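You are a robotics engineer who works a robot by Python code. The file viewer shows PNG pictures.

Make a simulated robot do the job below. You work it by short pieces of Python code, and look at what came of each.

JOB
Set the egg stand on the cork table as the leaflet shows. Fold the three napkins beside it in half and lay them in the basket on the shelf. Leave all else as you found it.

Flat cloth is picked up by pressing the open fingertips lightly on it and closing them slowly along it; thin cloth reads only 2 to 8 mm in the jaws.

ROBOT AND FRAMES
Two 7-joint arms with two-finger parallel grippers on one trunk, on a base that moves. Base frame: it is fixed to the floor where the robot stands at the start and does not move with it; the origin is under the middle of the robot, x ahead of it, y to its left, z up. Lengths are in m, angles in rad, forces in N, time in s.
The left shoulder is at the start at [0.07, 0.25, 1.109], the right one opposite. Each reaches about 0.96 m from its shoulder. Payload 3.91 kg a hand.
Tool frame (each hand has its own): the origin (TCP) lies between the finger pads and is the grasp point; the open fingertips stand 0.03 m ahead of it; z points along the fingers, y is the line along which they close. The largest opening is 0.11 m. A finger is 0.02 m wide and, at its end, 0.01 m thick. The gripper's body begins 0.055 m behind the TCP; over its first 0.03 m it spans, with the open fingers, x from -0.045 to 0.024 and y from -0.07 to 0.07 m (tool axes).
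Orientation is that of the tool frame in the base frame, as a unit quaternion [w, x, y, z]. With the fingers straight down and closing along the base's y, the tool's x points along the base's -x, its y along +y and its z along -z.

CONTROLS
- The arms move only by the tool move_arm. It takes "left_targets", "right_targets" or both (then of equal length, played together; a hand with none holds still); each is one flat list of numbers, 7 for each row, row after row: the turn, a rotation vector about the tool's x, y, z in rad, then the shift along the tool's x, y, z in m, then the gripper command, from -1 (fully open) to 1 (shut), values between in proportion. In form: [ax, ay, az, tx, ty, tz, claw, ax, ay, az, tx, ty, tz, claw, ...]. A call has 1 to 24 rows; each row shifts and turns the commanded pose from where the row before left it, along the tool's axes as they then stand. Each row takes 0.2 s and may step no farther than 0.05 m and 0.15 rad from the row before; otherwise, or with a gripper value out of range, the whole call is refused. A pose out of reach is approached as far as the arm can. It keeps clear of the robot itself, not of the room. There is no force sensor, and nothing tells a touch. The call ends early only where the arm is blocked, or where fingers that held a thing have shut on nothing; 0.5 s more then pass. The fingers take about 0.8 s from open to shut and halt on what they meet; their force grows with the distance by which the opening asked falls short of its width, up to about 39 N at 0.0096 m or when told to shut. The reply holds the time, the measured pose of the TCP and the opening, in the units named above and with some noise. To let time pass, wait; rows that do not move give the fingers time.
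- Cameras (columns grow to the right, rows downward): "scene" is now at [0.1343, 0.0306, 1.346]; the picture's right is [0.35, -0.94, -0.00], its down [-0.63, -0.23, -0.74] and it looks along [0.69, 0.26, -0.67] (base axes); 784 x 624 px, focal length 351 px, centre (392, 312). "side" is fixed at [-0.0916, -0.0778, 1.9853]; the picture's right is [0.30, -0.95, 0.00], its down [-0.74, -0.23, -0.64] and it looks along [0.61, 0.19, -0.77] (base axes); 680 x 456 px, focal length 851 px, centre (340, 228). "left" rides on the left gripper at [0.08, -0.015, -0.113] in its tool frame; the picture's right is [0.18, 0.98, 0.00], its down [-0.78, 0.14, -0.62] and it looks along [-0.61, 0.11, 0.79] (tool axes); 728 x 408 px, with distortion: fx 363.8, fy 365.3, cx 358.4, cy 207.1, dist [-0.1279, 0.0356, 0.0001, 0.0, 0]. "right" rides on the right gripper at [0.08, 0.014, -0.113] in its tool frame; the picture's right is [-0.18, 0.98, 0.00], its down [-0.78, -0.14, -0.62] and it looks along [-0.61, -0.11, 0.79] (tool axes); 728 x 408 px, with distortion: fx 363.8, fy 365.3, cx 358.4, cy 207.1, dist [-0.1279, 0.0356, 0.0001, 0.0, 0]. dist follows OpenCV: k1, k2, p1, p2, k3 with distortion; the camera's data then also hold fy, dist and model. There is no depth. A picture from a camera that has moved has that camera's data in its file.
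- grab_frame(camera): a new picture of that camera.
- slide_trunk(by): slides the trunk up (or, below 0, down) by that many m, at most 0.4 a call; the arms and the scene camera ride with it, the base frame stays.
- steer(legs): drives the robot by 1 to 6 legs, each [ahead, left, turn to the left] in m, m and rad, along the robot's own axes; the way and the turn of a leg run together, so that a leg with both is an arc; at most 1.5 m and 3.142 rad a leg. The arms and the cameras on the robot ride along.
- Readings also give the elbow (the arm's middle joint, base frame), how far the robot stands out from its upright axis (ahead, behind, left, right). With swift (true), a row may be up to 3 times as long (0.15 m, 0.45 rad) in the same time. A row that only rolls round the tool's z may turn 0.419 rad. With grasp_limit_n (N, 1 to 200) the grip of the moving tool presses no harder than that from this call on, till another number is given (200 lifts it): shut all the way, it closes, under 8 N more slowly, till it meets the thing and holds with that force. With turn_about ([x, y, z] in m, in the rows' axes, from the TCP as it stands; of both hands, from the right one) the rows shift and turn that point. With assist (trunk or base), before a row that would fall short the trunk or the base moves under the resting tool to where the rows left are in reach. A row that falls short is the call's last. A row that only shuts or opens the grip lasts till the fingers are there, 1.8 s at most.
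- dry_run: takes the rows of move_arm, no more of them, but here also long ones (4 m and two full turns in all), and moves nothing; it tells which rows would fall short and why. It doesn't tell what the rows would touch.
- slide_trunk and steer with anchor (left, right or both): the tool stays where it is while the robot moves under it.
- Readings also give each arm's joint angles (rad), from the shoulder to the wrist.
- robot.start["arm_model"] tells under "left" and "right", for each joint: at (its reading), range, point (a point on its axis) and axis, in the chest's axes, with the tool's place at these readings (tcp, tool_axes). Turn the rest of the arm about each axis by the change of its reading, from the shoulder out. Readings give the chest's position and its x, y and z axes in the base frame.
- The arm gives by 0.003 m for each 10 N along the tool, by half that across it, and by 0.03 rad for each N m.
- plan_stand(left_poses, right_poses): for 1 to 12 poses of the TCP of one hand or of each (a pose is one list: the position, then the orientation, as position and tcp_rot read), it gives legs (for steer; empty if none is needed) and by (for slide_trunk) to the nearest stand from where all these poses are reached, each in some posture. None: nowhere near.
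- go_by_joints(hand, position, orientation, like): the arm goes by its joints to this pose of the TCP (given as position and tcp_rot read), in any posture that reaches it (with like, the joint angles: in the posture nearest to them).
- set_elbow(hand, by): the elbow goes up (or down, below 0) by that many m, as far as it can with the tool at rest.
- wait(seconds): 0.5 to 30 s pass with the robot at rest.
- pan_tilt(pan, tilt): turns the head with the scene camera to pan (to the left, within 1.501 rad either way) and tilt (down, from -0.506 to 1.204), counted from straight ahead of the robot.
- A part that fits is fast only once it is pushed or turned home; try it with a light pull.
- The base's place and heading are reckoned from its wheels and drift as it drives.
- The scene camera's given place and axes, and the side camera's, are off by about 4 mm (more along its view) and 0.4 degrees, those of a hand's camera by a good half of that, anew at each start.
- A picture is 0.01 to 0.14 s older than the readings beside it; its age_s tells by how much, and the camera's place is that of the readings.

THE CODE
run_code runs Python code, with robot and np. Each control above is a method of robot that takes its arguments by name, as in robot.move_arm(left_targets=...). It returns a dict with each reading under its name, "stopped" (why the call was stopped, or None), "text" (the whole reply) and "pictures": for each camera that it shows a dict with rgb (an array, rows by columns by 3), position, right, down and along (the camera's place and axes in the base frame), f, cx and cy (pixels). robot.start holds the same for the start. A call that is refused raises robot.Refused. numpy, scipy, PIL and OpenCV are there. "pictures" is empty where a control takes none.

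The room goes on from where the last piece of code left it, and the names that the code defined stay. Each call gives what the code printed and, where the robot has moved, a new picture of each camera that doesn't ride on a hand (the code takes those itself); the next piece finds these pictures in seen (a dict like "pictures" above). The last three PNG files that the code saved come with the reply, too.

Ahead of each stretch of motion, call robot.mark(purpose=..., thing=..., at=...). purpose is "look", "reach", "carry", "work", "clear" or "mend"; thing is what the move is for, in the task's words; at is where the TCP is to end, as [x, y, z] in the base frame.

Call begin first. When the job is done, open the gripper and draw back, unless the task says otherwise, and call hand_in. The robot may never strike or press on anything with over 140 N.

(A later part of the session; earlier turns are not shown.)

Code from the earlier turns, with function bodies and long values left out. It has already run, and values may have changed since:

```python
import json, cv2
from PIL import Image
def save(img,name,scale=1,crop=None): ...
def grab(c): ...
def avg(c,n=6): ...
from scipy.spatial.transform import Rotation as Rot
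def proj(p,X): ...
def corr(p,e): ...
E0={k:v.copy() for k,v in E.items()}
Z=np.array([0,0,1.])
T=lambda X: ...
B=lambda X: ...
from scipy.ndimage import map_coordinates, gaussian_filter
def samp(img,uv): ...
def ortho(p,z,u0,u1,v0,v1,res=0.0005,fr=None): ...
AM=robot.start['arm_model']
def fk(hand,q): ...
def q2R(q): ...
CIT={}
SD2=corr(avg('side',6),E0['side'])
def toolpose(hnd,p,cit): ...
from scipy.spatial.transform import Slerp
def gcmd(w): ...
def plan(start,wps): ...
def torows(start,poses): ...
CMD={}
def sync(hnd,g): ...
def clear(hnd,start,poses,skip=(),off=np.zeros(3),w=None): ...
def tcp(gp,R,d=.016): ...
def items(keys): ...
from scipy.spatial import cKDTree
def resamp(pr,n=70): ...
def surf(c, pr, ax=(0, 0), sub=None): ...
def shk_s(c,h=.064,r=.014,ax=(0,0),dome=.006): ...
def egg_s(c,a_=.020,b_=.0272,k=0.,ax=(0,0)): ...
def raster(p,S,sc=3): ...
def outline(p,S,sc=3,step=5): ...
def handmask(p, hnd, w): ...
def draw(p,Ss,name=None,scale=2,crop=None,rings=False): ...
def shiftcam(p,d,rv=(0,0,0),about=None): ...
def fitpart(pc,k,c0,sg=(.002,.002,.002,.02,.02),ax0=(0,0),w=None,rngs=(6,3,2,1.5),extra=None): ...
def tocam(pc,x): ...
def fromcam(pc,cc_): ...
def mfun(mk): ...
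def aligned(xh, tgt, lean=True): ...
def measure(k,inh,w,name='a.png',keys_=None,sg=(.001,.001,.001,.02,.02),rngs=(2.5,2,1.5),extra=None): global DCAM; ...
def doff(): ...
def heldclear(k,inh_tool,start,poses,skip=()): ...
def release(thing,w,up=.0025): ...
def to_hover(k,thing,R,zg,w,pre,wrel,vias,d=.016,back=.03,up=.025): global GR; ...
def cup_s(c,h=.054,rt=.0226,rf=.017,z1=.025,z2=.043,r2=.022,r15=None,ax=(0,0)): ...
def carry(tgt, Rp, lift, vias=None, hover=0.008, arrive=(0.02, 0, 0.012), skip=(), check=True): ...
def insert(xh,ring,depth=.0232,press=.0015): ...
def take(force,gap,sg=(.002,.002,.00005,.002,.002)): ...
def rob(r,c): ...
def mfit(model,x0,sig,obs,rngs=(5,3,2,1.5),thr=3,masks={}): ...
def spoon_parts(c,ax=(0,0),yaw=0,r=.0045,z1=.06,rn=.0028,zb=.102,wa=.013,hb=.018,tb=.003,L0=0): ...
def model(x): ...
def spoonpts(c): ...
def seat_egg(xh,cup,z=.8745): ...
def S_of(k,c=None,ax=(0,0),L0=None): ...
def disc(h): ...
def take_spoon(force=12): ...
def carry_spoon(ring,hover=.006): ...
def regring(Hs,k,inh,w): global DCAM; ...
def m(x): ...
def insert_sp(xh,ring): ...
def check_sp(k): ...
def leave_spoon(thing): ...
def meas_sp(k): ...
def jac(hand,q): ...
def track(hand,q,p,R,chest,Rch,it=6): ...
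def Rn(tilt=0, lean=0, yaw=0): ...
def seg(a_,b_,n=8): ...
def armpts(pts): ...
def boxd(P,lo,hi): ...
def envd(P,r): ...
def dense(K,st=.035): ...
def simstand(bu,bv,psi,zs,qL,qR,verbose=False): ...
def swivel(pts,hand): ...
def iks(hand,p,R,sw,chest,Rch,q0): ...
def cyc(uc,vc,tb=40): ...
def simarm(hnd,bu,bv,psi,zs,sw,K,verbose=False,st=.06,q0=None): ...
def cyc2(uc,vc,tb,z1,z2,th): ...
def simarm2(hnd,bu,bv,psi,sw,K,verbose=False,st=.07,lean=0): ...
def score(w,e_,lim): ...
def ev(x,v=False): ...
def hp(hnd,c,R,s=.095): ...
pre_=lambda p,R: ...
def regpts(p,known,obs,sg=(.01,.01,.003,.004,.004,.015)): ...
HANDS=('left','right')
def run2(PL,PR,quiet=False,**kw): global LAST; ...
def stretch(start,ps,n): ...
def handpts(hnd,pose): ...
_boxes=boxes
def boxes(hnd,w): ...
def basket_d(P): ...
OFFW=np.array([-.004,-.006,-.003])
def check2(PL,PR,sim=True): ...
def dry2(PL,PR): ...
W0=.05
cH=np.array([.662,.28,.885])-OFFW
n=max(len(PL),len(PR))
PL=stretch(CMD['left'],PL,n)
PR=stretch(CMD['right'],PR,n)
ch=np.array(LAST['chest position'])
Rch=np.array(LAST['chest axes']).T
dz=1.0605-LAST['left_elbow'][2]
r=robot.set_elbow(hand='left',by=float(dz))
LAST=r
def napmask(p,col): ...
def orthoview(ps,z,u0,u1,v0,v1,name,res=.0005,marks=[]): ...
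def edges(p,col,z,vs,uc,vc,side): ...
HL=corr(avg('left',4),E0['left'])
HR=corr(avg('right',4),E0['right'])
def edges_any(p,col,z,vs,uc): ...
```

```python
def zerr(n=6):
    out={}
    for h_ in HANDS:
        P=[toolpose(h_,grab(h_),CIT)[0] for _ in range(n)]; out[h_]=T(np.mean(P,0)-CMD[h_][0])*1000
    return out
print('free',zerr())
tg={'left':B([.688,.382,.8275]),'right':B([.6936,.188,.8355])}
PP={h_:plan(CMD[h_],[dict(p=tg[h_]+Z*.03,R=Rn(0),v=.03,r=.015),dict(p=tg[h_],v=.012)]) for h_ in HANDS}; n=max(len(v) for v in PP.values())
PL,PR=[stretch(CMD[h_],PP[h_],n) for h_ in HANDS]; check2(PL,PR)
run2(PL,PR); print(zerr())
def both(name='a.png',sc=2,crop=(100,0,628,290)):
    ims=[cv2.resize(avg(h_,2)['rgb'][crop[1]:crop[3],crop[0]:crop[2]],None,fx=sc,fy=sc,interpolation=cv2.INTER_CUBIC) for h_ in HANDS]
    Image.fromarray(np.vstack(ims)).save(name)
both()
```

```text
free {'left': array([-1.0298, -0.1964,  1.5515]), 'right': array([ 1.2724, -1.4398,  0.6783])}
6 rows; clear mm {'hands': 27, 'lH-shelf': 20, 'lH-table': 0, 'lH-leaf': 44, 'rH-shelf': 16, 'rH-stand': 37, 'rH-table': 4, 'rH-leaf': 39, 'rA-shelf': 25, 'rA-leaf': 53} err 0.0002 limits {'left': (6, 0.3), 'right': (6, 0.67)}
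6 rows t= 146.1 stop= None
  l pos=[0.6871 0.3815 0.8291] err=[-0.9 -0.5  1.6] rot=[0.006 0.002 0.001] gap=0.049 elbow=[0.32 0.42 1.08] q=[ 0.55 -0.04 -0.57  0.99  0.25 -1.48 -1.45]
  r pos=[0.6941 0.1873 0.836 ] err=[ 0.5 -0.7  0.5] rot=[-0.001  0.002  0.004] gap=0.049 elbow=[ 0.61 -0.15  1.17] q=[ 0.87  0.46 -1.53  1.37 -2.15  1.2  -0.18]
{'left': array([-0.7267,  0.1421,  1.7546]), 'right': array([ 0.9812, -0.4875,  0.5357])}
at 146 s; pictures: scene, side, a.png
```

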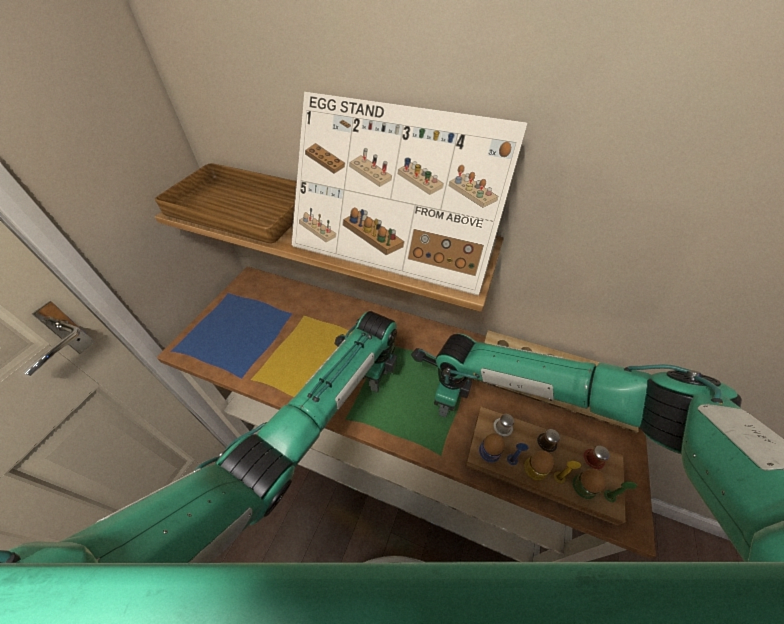

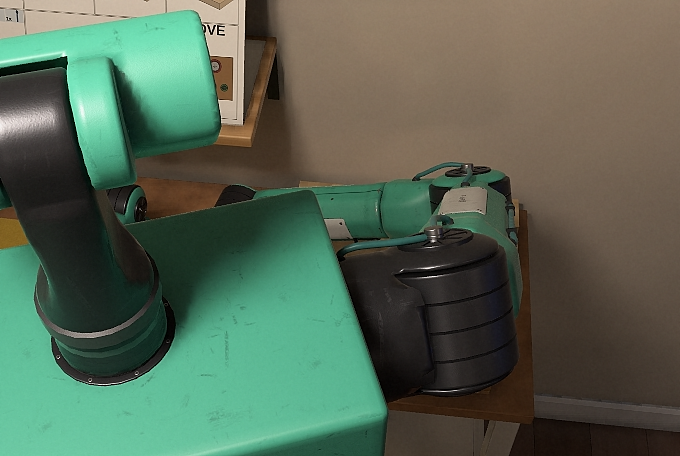

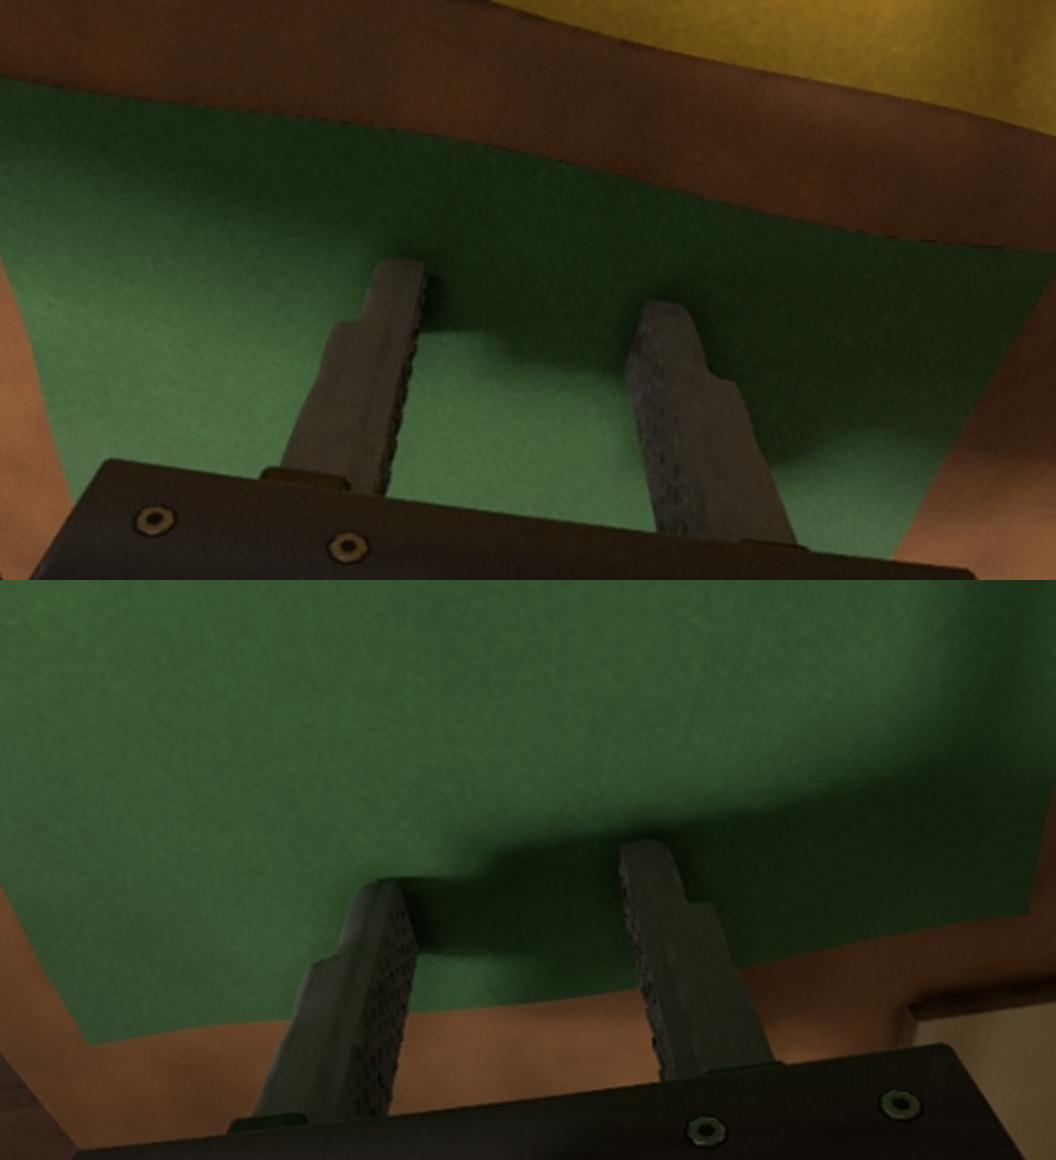

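```python
base_e={'left':1.65,'right':.6}
def touch(base_e,want=1.3,first=.003,maxn=4):
    d={h_:first for h_ in HANDS}
    for i in range(maxn):
        run2(*[[(CMD[h_][0]-Z*d[h_],CMD[h_][1],CMD[h_][2])] for h_ in HANDS]); e=zerr(); pr={h_:e[h_][2]-base_e[h_] for h_ in HANDS}; print('press mm',pr)
        if all(v>want*.65 for v in pr.values()): break
        d={h_:(0 if v>want*.65 else (want-v)/1000 if v>.4 else .002) for h_,v in pr.items()}
touch(base_e)
both()
```

```text
1 rows t= 146.6 stop= None
  l pos=[0.6871 0.381  0.8281] err=[-0.9 -1.   3.6] rot=[0.007 0.001 0.001] gap=0.049 elbow=[0.32 0.42 1.08] q=[ 0.55 -0.05 -0.57  0.98  0.25 -1.47 -1.46]
  r pos=[0.6937 0.1872 0.8356] err=[ 0.1 -0.8  3.1] rot=[-0.002 -0.004  0.004] gap=0.049 elbow=[ 0.61 -0.15  1.17] q=[ 0.87  0.46 -1.53  1.36 -2.16  1.2  -0.18]
press mm {'left': np.float64(2.16877480477566), 'right': np.float64(2.222743429500396)}
at 147 s; pictures: scene, side, a.png
```

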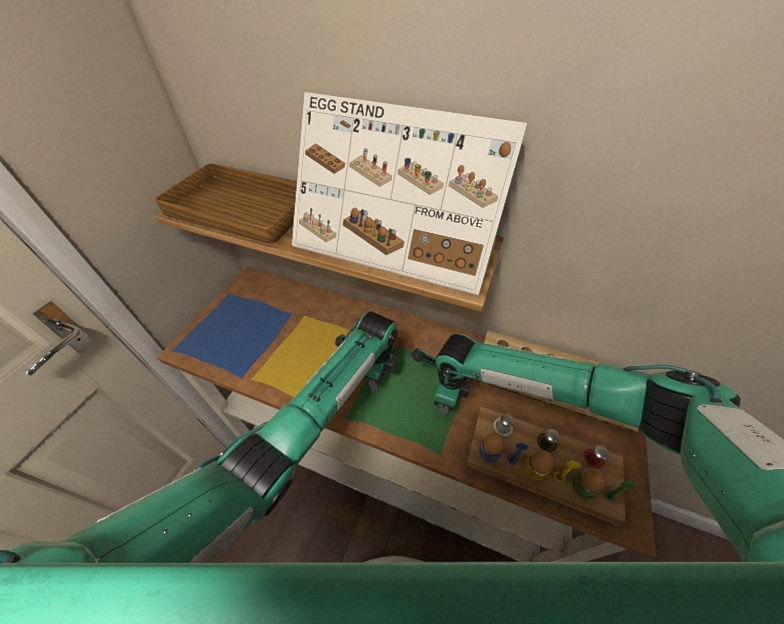

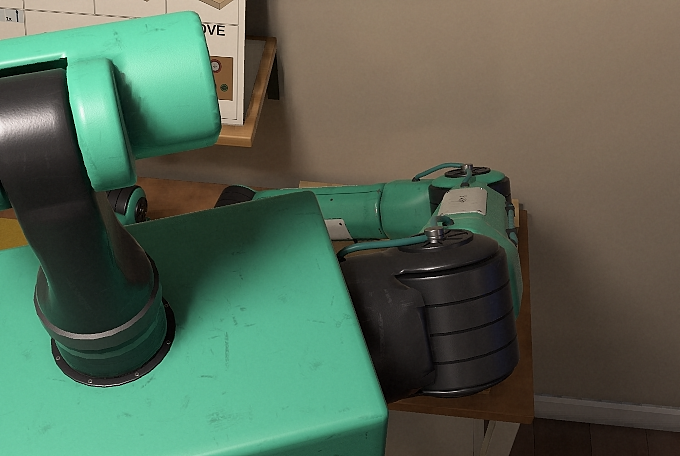

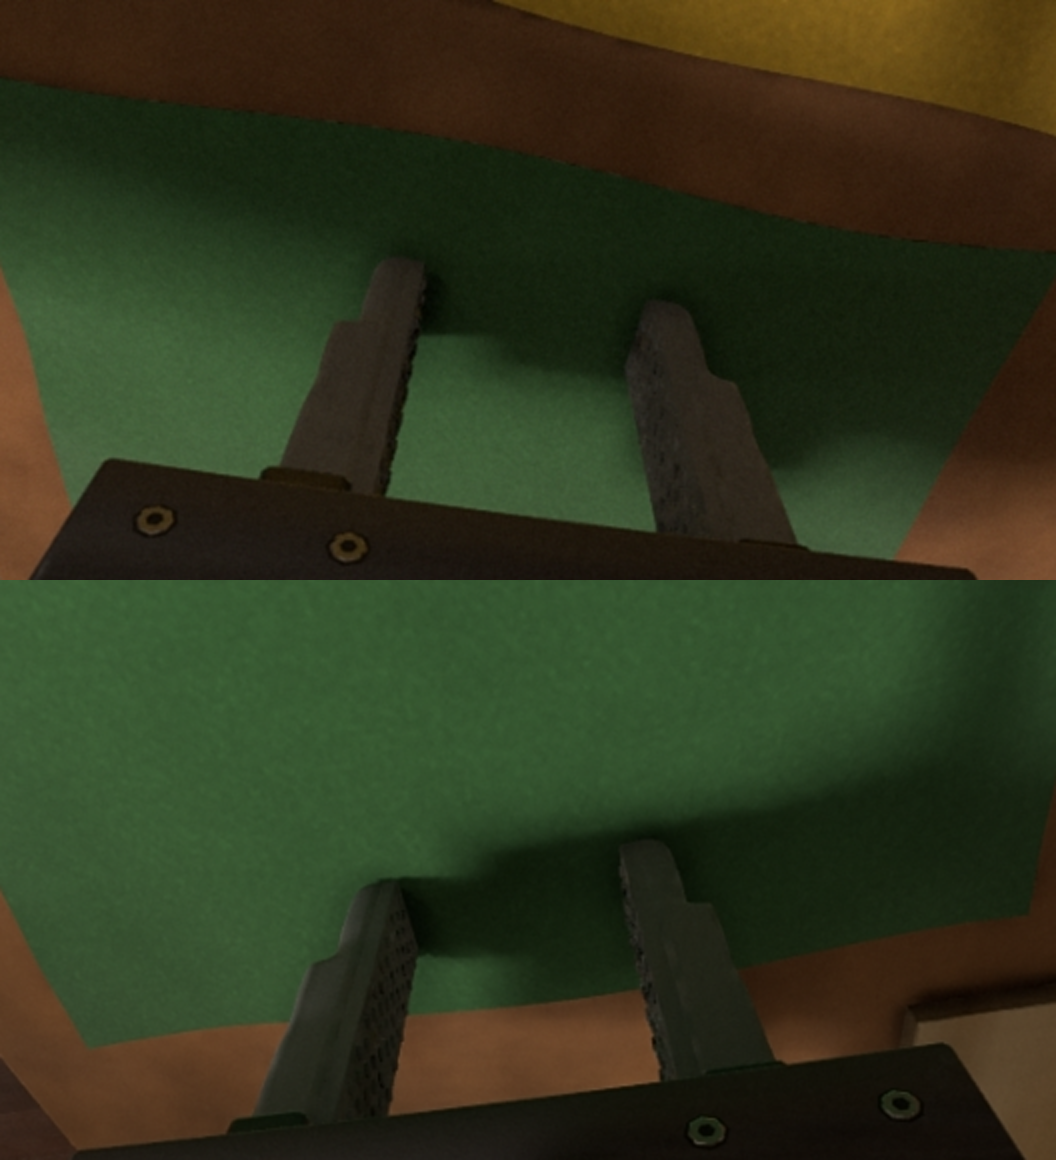

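```python
import inspect
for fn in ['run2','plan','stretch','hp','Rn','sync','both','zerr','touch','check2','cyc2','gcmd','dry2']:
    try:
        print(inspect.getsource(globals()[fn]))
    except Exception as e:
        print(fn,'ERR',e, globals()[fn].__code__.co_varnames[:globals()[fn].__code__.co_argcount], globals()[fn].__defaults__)
print(CMD)
r=both('now')
```

```text
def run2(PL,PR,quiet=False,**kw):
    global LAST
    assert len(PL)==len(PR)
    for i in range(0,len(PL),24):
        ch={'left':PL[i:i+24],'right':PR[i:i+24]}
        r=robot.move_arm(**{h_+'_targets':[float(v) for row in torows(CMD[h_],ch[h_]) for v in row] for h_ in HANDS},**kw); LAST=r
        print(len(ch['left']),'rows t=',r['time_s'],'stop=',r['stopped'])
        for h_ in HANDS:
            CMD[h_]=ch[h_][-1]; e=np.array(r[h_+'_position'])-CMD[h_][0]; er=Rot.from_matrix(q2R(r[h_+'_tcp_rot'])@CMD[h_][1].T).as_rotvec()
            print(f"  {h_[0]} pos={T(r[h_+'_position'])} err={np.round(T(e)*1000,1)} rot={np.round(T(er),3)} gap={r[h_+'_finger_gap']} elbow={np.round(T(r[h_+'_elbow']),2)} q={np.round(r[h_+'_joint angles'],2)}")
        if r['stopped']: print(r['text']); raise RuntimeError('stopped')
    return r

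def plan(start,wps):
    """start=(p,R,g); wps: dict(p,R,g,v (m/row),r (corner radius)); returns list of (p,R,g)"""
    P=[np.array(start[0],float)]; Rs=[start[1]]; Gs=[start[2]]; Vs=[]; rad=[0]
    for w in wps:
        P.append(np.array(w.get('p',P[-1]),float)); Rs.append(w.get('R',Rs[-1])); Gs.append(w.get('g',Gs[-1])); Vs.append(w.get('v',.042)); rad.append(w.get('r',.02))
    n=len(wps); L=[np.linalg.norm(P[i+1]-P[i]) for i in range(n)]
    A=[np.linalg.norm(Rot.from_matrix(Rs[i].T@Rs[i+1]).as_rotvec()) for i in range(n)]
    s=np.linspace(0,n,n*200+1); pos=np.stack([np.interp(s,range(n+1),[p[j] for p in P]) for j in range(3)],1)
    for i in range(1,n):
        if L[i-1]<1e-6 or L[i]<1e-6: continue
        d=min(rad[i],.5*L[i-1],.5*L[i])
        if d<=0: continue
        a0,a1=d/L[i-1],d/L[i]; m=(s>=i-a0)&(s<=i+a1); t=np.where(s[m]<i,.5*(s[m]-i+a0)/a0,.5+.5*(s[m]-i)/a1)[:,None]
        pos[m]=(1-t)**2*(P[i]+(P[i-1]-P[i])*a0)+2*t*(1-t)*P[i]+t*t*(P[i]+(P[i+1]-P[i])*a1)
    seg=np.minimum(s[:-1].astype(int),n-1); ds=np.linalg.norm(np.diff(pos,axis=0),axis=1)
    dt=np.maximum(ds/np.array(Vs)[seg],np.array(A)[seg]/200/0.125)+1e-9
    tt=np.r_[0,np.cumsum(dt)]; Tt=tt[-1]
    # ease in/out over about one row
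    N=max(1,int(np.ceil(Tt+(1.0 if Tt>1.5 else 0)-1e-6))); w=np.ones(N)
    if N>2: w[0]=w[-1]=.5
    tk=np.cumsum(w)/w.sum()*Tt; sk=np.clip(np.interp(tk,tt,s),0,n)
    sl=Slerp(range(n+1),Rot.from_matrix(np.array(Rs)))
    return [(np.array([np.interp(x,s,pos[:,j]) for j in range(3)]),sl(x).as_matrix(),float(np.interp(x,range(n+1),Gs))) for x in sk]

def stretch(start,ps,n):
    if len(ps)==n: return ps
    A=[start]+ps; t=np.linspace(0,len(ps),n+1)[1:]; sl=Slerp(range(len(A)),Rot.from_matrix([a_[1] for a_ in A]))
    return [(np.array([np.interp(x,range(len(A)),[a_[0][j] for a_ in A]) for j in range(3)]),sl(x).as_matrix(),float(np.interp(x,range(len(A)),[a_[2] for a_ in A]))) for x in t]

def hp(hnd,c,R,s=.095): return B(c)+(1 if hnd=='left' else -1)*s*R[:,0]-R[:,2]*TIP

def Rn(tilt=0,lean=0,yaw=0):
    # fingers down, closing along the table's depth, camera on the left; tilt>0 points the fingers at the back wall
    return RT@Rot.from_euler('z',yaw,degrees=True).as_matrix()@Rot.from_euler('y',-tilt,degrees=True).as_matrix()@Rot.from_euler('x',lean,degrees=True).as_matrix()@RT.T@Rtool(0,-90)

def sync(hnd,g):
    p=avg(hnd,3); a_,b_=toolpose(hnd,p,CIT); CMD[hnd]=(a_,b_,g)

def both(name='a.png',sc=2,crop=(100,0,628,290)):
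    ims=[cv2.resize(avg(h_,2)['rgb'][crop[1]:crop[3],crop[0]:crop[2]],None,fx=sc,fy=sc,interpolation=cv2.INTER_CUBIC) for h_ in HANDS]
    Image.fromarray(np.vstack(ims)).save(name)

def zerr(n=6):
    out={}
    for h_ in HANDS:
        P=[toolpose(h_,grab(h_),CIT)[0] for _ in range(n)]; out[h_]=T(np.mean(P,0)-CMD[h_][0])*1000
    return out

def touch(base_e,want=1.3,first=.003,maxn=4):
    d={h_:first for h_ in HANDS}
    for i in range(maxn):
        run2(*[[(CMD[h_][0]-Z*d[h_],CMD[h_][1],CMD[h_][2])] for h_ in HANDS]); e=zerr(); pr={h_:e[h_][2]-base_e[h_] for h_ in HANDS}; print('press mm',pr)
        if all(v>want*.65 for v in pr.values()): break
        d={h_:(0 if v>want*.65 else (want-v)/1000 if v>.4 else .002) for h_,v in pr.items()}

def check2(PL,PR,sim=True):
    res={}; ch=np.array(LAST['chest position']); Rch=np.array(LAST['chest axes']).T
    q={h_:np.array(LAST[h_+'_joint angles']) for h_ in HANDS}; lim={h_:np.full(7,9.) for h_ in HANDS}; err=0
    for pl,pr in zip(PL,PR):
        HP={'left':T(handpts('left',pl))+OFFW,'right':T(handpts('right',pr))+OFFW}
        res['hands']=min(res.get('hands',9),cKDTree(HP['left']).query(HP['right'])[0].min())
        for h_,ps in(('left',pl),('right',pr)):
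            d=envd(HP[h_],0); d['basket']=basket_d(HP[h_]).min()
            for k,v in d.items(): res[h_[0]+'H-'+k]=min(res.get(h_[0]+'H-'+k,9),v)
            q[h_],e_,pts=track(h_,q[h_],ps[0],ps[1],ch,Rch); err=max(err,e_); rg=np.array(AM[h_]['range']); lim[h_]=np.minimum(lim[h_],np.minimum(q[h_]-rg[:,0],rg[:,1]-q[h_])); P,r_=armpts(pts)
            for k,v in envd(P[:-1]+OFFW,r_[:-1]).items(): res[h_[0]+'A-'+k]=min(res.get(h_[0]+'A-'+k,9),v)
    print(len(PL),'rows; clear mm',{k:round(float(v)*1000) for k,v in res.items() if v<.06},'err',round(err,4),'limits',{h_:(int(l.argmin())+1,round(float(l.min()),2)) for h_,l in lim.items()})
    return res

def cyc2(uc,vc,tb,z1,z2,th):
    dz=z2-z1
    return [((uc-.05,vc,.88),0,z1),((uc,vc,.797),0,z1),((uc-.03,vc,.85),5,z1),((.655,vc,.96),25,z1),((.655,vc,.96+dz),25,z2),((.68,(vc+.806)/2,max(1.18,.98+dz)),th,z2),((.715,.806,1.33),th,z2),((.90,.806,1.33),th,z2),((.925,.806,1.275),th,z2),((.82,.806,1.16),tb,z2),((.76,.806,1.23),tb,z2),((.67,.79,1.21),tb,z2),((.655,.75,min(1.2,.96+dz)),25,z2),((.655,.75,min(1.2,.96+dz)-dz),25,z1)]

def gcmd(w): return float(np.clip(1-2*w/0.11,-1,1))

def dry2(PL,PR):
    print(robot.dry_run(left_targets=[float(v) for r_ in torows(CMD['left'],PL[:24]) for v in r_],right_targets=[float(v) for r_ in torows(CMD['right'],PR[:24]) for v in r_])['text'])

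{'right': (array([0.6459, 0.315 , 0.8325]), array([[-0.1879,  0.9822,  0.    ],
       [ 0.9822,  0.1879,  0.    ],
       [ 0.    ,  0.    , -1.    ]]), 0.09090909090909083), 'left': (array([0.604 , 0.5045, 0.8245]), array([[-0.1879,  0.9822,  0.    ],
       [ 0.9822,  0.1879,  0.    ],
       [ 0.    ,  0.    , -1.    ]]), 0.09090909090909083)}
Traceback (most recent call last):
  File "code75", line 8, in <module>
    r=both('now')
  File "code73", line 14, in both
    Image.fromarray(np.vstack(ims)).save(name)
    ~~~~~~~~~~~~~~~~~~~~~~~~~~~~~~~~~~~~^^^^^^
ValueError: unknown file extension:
at 147 s; pictures: none, as the robot has not moved
```

```python
both('now.png')
save(grab('scene'),'scene.png') if 'save' in globals() else None
```

```text
at 147 s; pictures: now.png, scene.png
```

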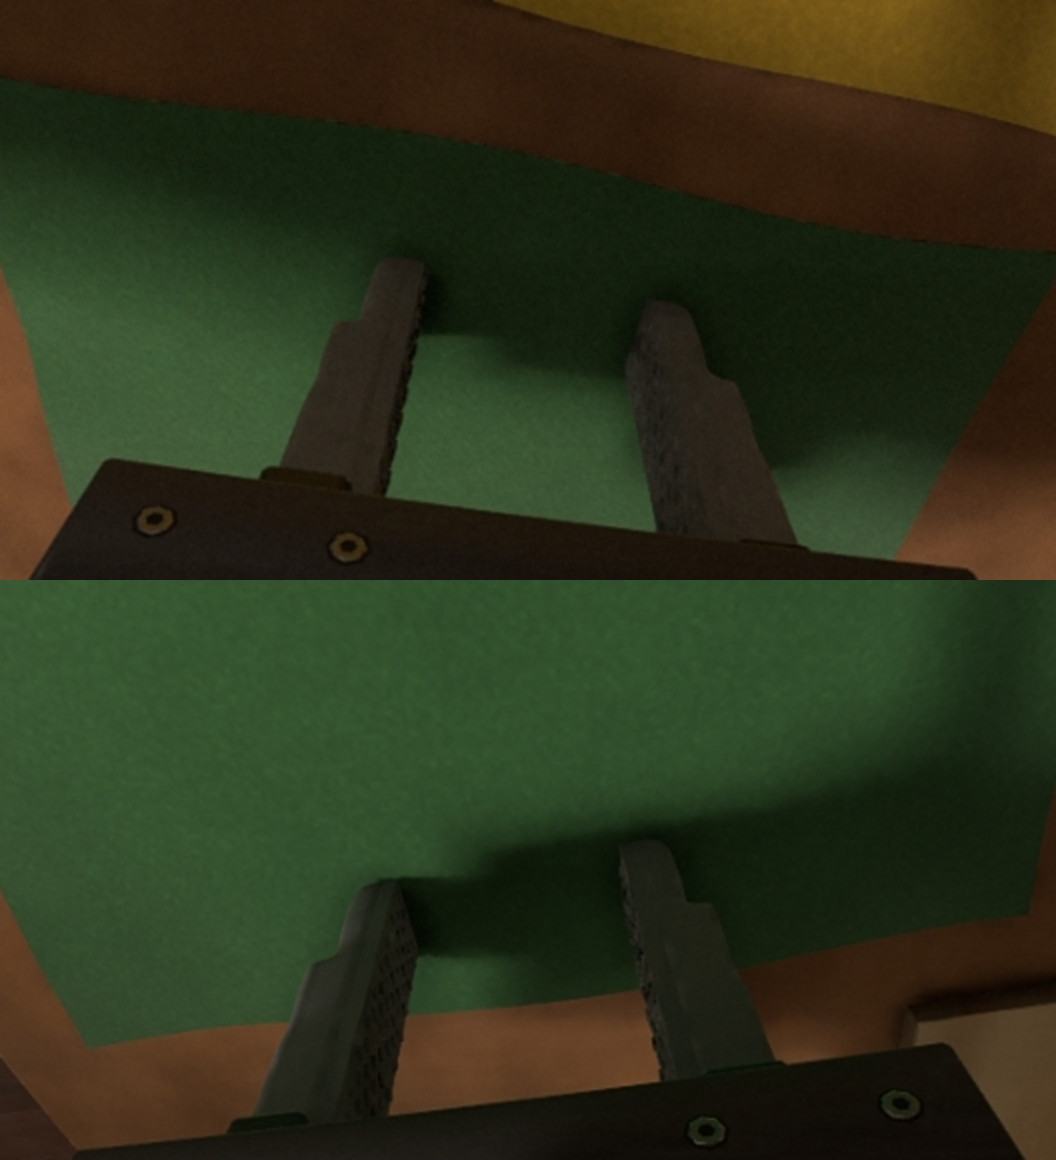

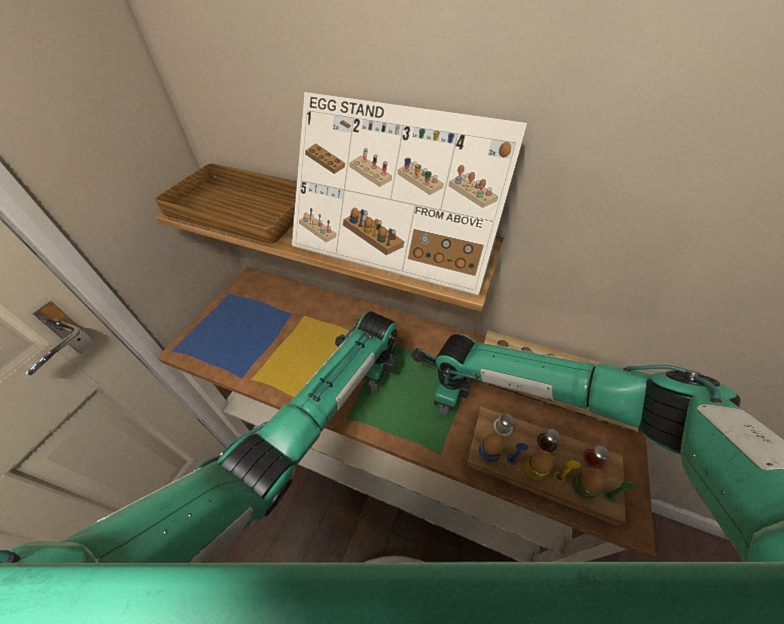

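```python
robot.mark(purpose='work',thing='green napkin',at=[float(x) for x in CMD['right'][0]])
g0=CMD['left'][2]
gs=np.linspace(g0,1,9)[1:]
r=run2([(CMD['left'][0],CMD['left'][1],float(g)) for g in gs],[(CMD['right'][0],CMD['right'][1],float(g)) for g in gs])
print(zerr())
both('now.png')
```

```text
8 rows t= 149.9 stop= None
  l pos=[0.6879 0.3813 0.8282] err=[-0.1 -0.7  3.7] rot=[ 0.006 -0.001 -0.005] gap=0.002 elbow=[0.32 0.42 1.08] q=[ 0.55 -0.05 -0.58  0.97  0.25 -1.47 -1.46]
  r pos=[0.6941 0.1876 0.8355] err=[ 0.5 -0.4  3. ] rot=[ 0.003 -0.     0.001] gap=0.0017 elbow=[ 0.61 -0.15  1.17] q=[ 0.87  0.46 -1.52  1.36 -2.15  1.2  -0.18]
{'left': array([0.2844, 0.2179, 3.7882]), 'right': array([1.3472, 0.2048, 2.8095])}
at 150 s; pictures: scene, side, now.png
```

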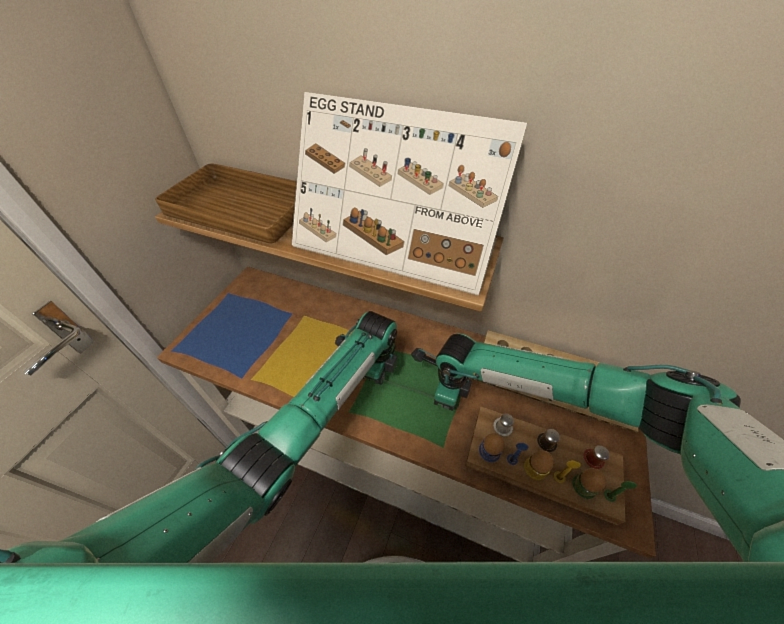

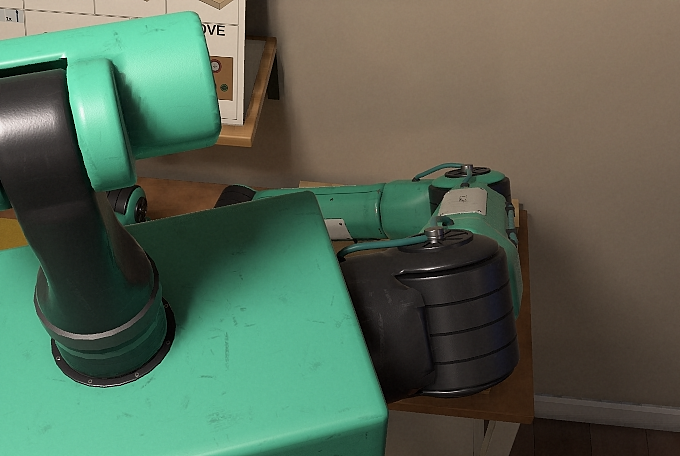

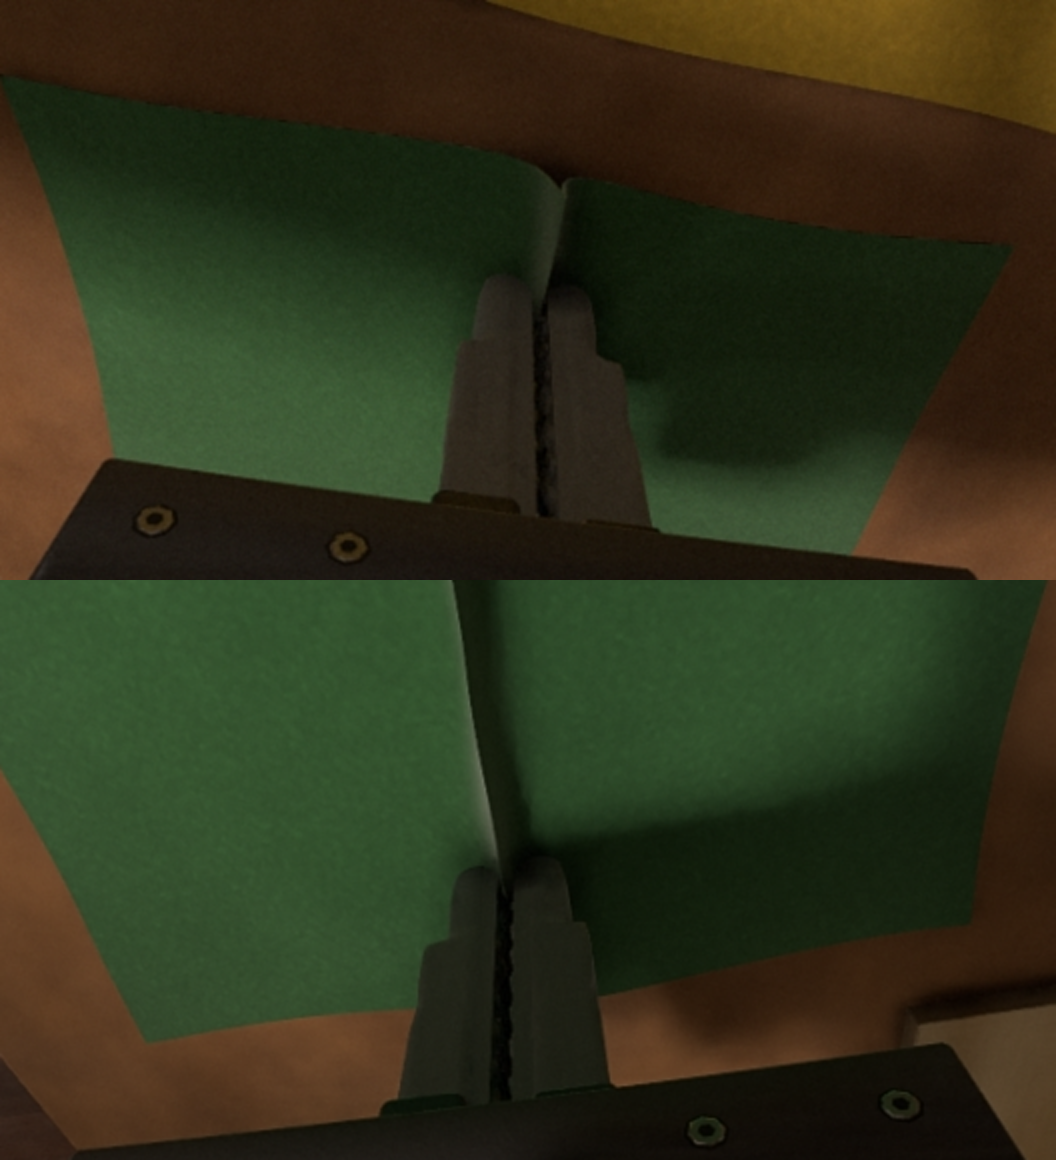

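```python
DZ={'left':-.004,'right':.004}
def pair(c,R,s,g=1,dz=DZ): return {h_:dict(p=hp(h_,np.array(c,float),R,s)+Z*dz[h_],R=R,g=g) for h_ in HANDS}
def plan2(wps):
    """wps: list of (pairdict, v, r)"""
    P={h_:plan(CMD[h_],[dict(w[0][h_],v=w[1],r=w[2]) for w in wps]) for h_ in HANDS}
    n=max(len(P[h_]) for h_ in HANDS)
    return [stretch(CMD[h_],P[h_],n) for h_ in HANDS]
vc=.285;s=.097
for h_ in HANDS: print(h_,T(pair((.69,vc,.797),Rn(0),s)[h_]['p']),T(CMD[h_][0]))
PL,PR=plan2([(pair((.685,vc,.82),Rn(0),s),.015,.01),(pair((.665,vc,.86),Rn(7),s),.022,.02),(pair((.645,vc,.975),Rn(25),s),.025,.02)])
print([round(float(np.linalg.norm(a[0]-b[0])),4) for a,b in zip(PL,PR)])
check2(PL,PR); dry2(PL,PR)
```

```text
left [0.69  0.382 0.826] [0.688  0.382  0.8245]
right [0.69  0.188 0.834] [0.6936 0.188  0.8325]
[0.1942, 0.1941, 0.1941, 0.1941, 0.1941, 0.1941, 0.1941, 0.1941, 0.1942, 0.1942]
10 rows; clear mm {'hands': 30, 'lH-shelf': 38, 'lH-table': 0, 'rH-shelf': 33, 'rH-stand': 37, 'rH-table': 8, 'rH-leaf': 59, 'rA-shelf': 39} err 0.0002 limits {'left': (2, 0.36), 'right': (5, 0.31)}
every row is in reach
at 150 s; pictures: scene, side
```

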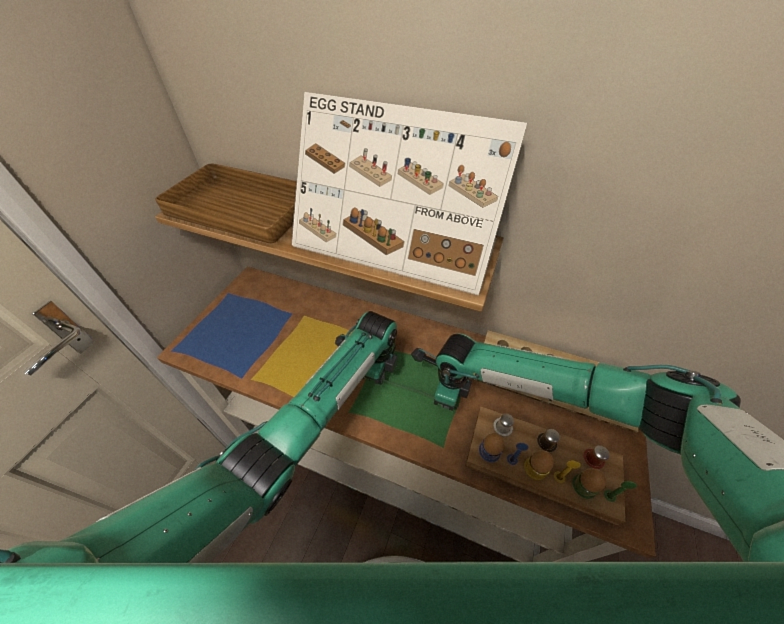

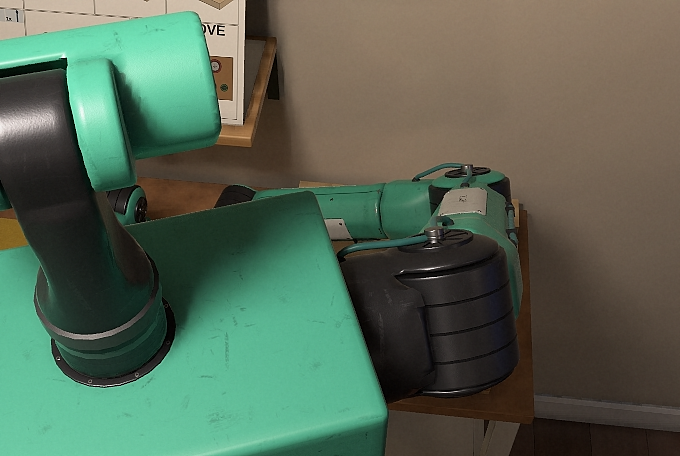

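```python
robot.mark(purpose='work',thing='green napkin',at=[float(x) for x in PR[-1][0]])
r=run2(PL,PR)
both('now.png',sc=1.5,crop=(0,0,728,408))
p=avg('scene',3); save(p,'sc.png',3,(280,260,560,480))
```

```text
10 rows t= 152.5 stop= None
  l pos=[0.6301 0.3815 1.0025] err=[-1.  -0.5  1.6] rot=[0.004 0.003 0.003] gap=0.0017 elbow=[0.21 0.45 1.03] q=[ 0.3   0.13 -0.52  1.83  0.19 -1.6  -1.37]
  r pos=[0.6314 0.1878 1.01  ] err=[ 0.4 -0.2  1.1] rot=[ 0.002  0.001 -0.001] gap=0.0017 elbow=[ 0.64 -0.17  1.22] q=[ 1.01  0.55 -1.58  2.01 -2.56  1.63  0.3 ]
at 154 s; pictures: scene, side, now.png, sc.png
```

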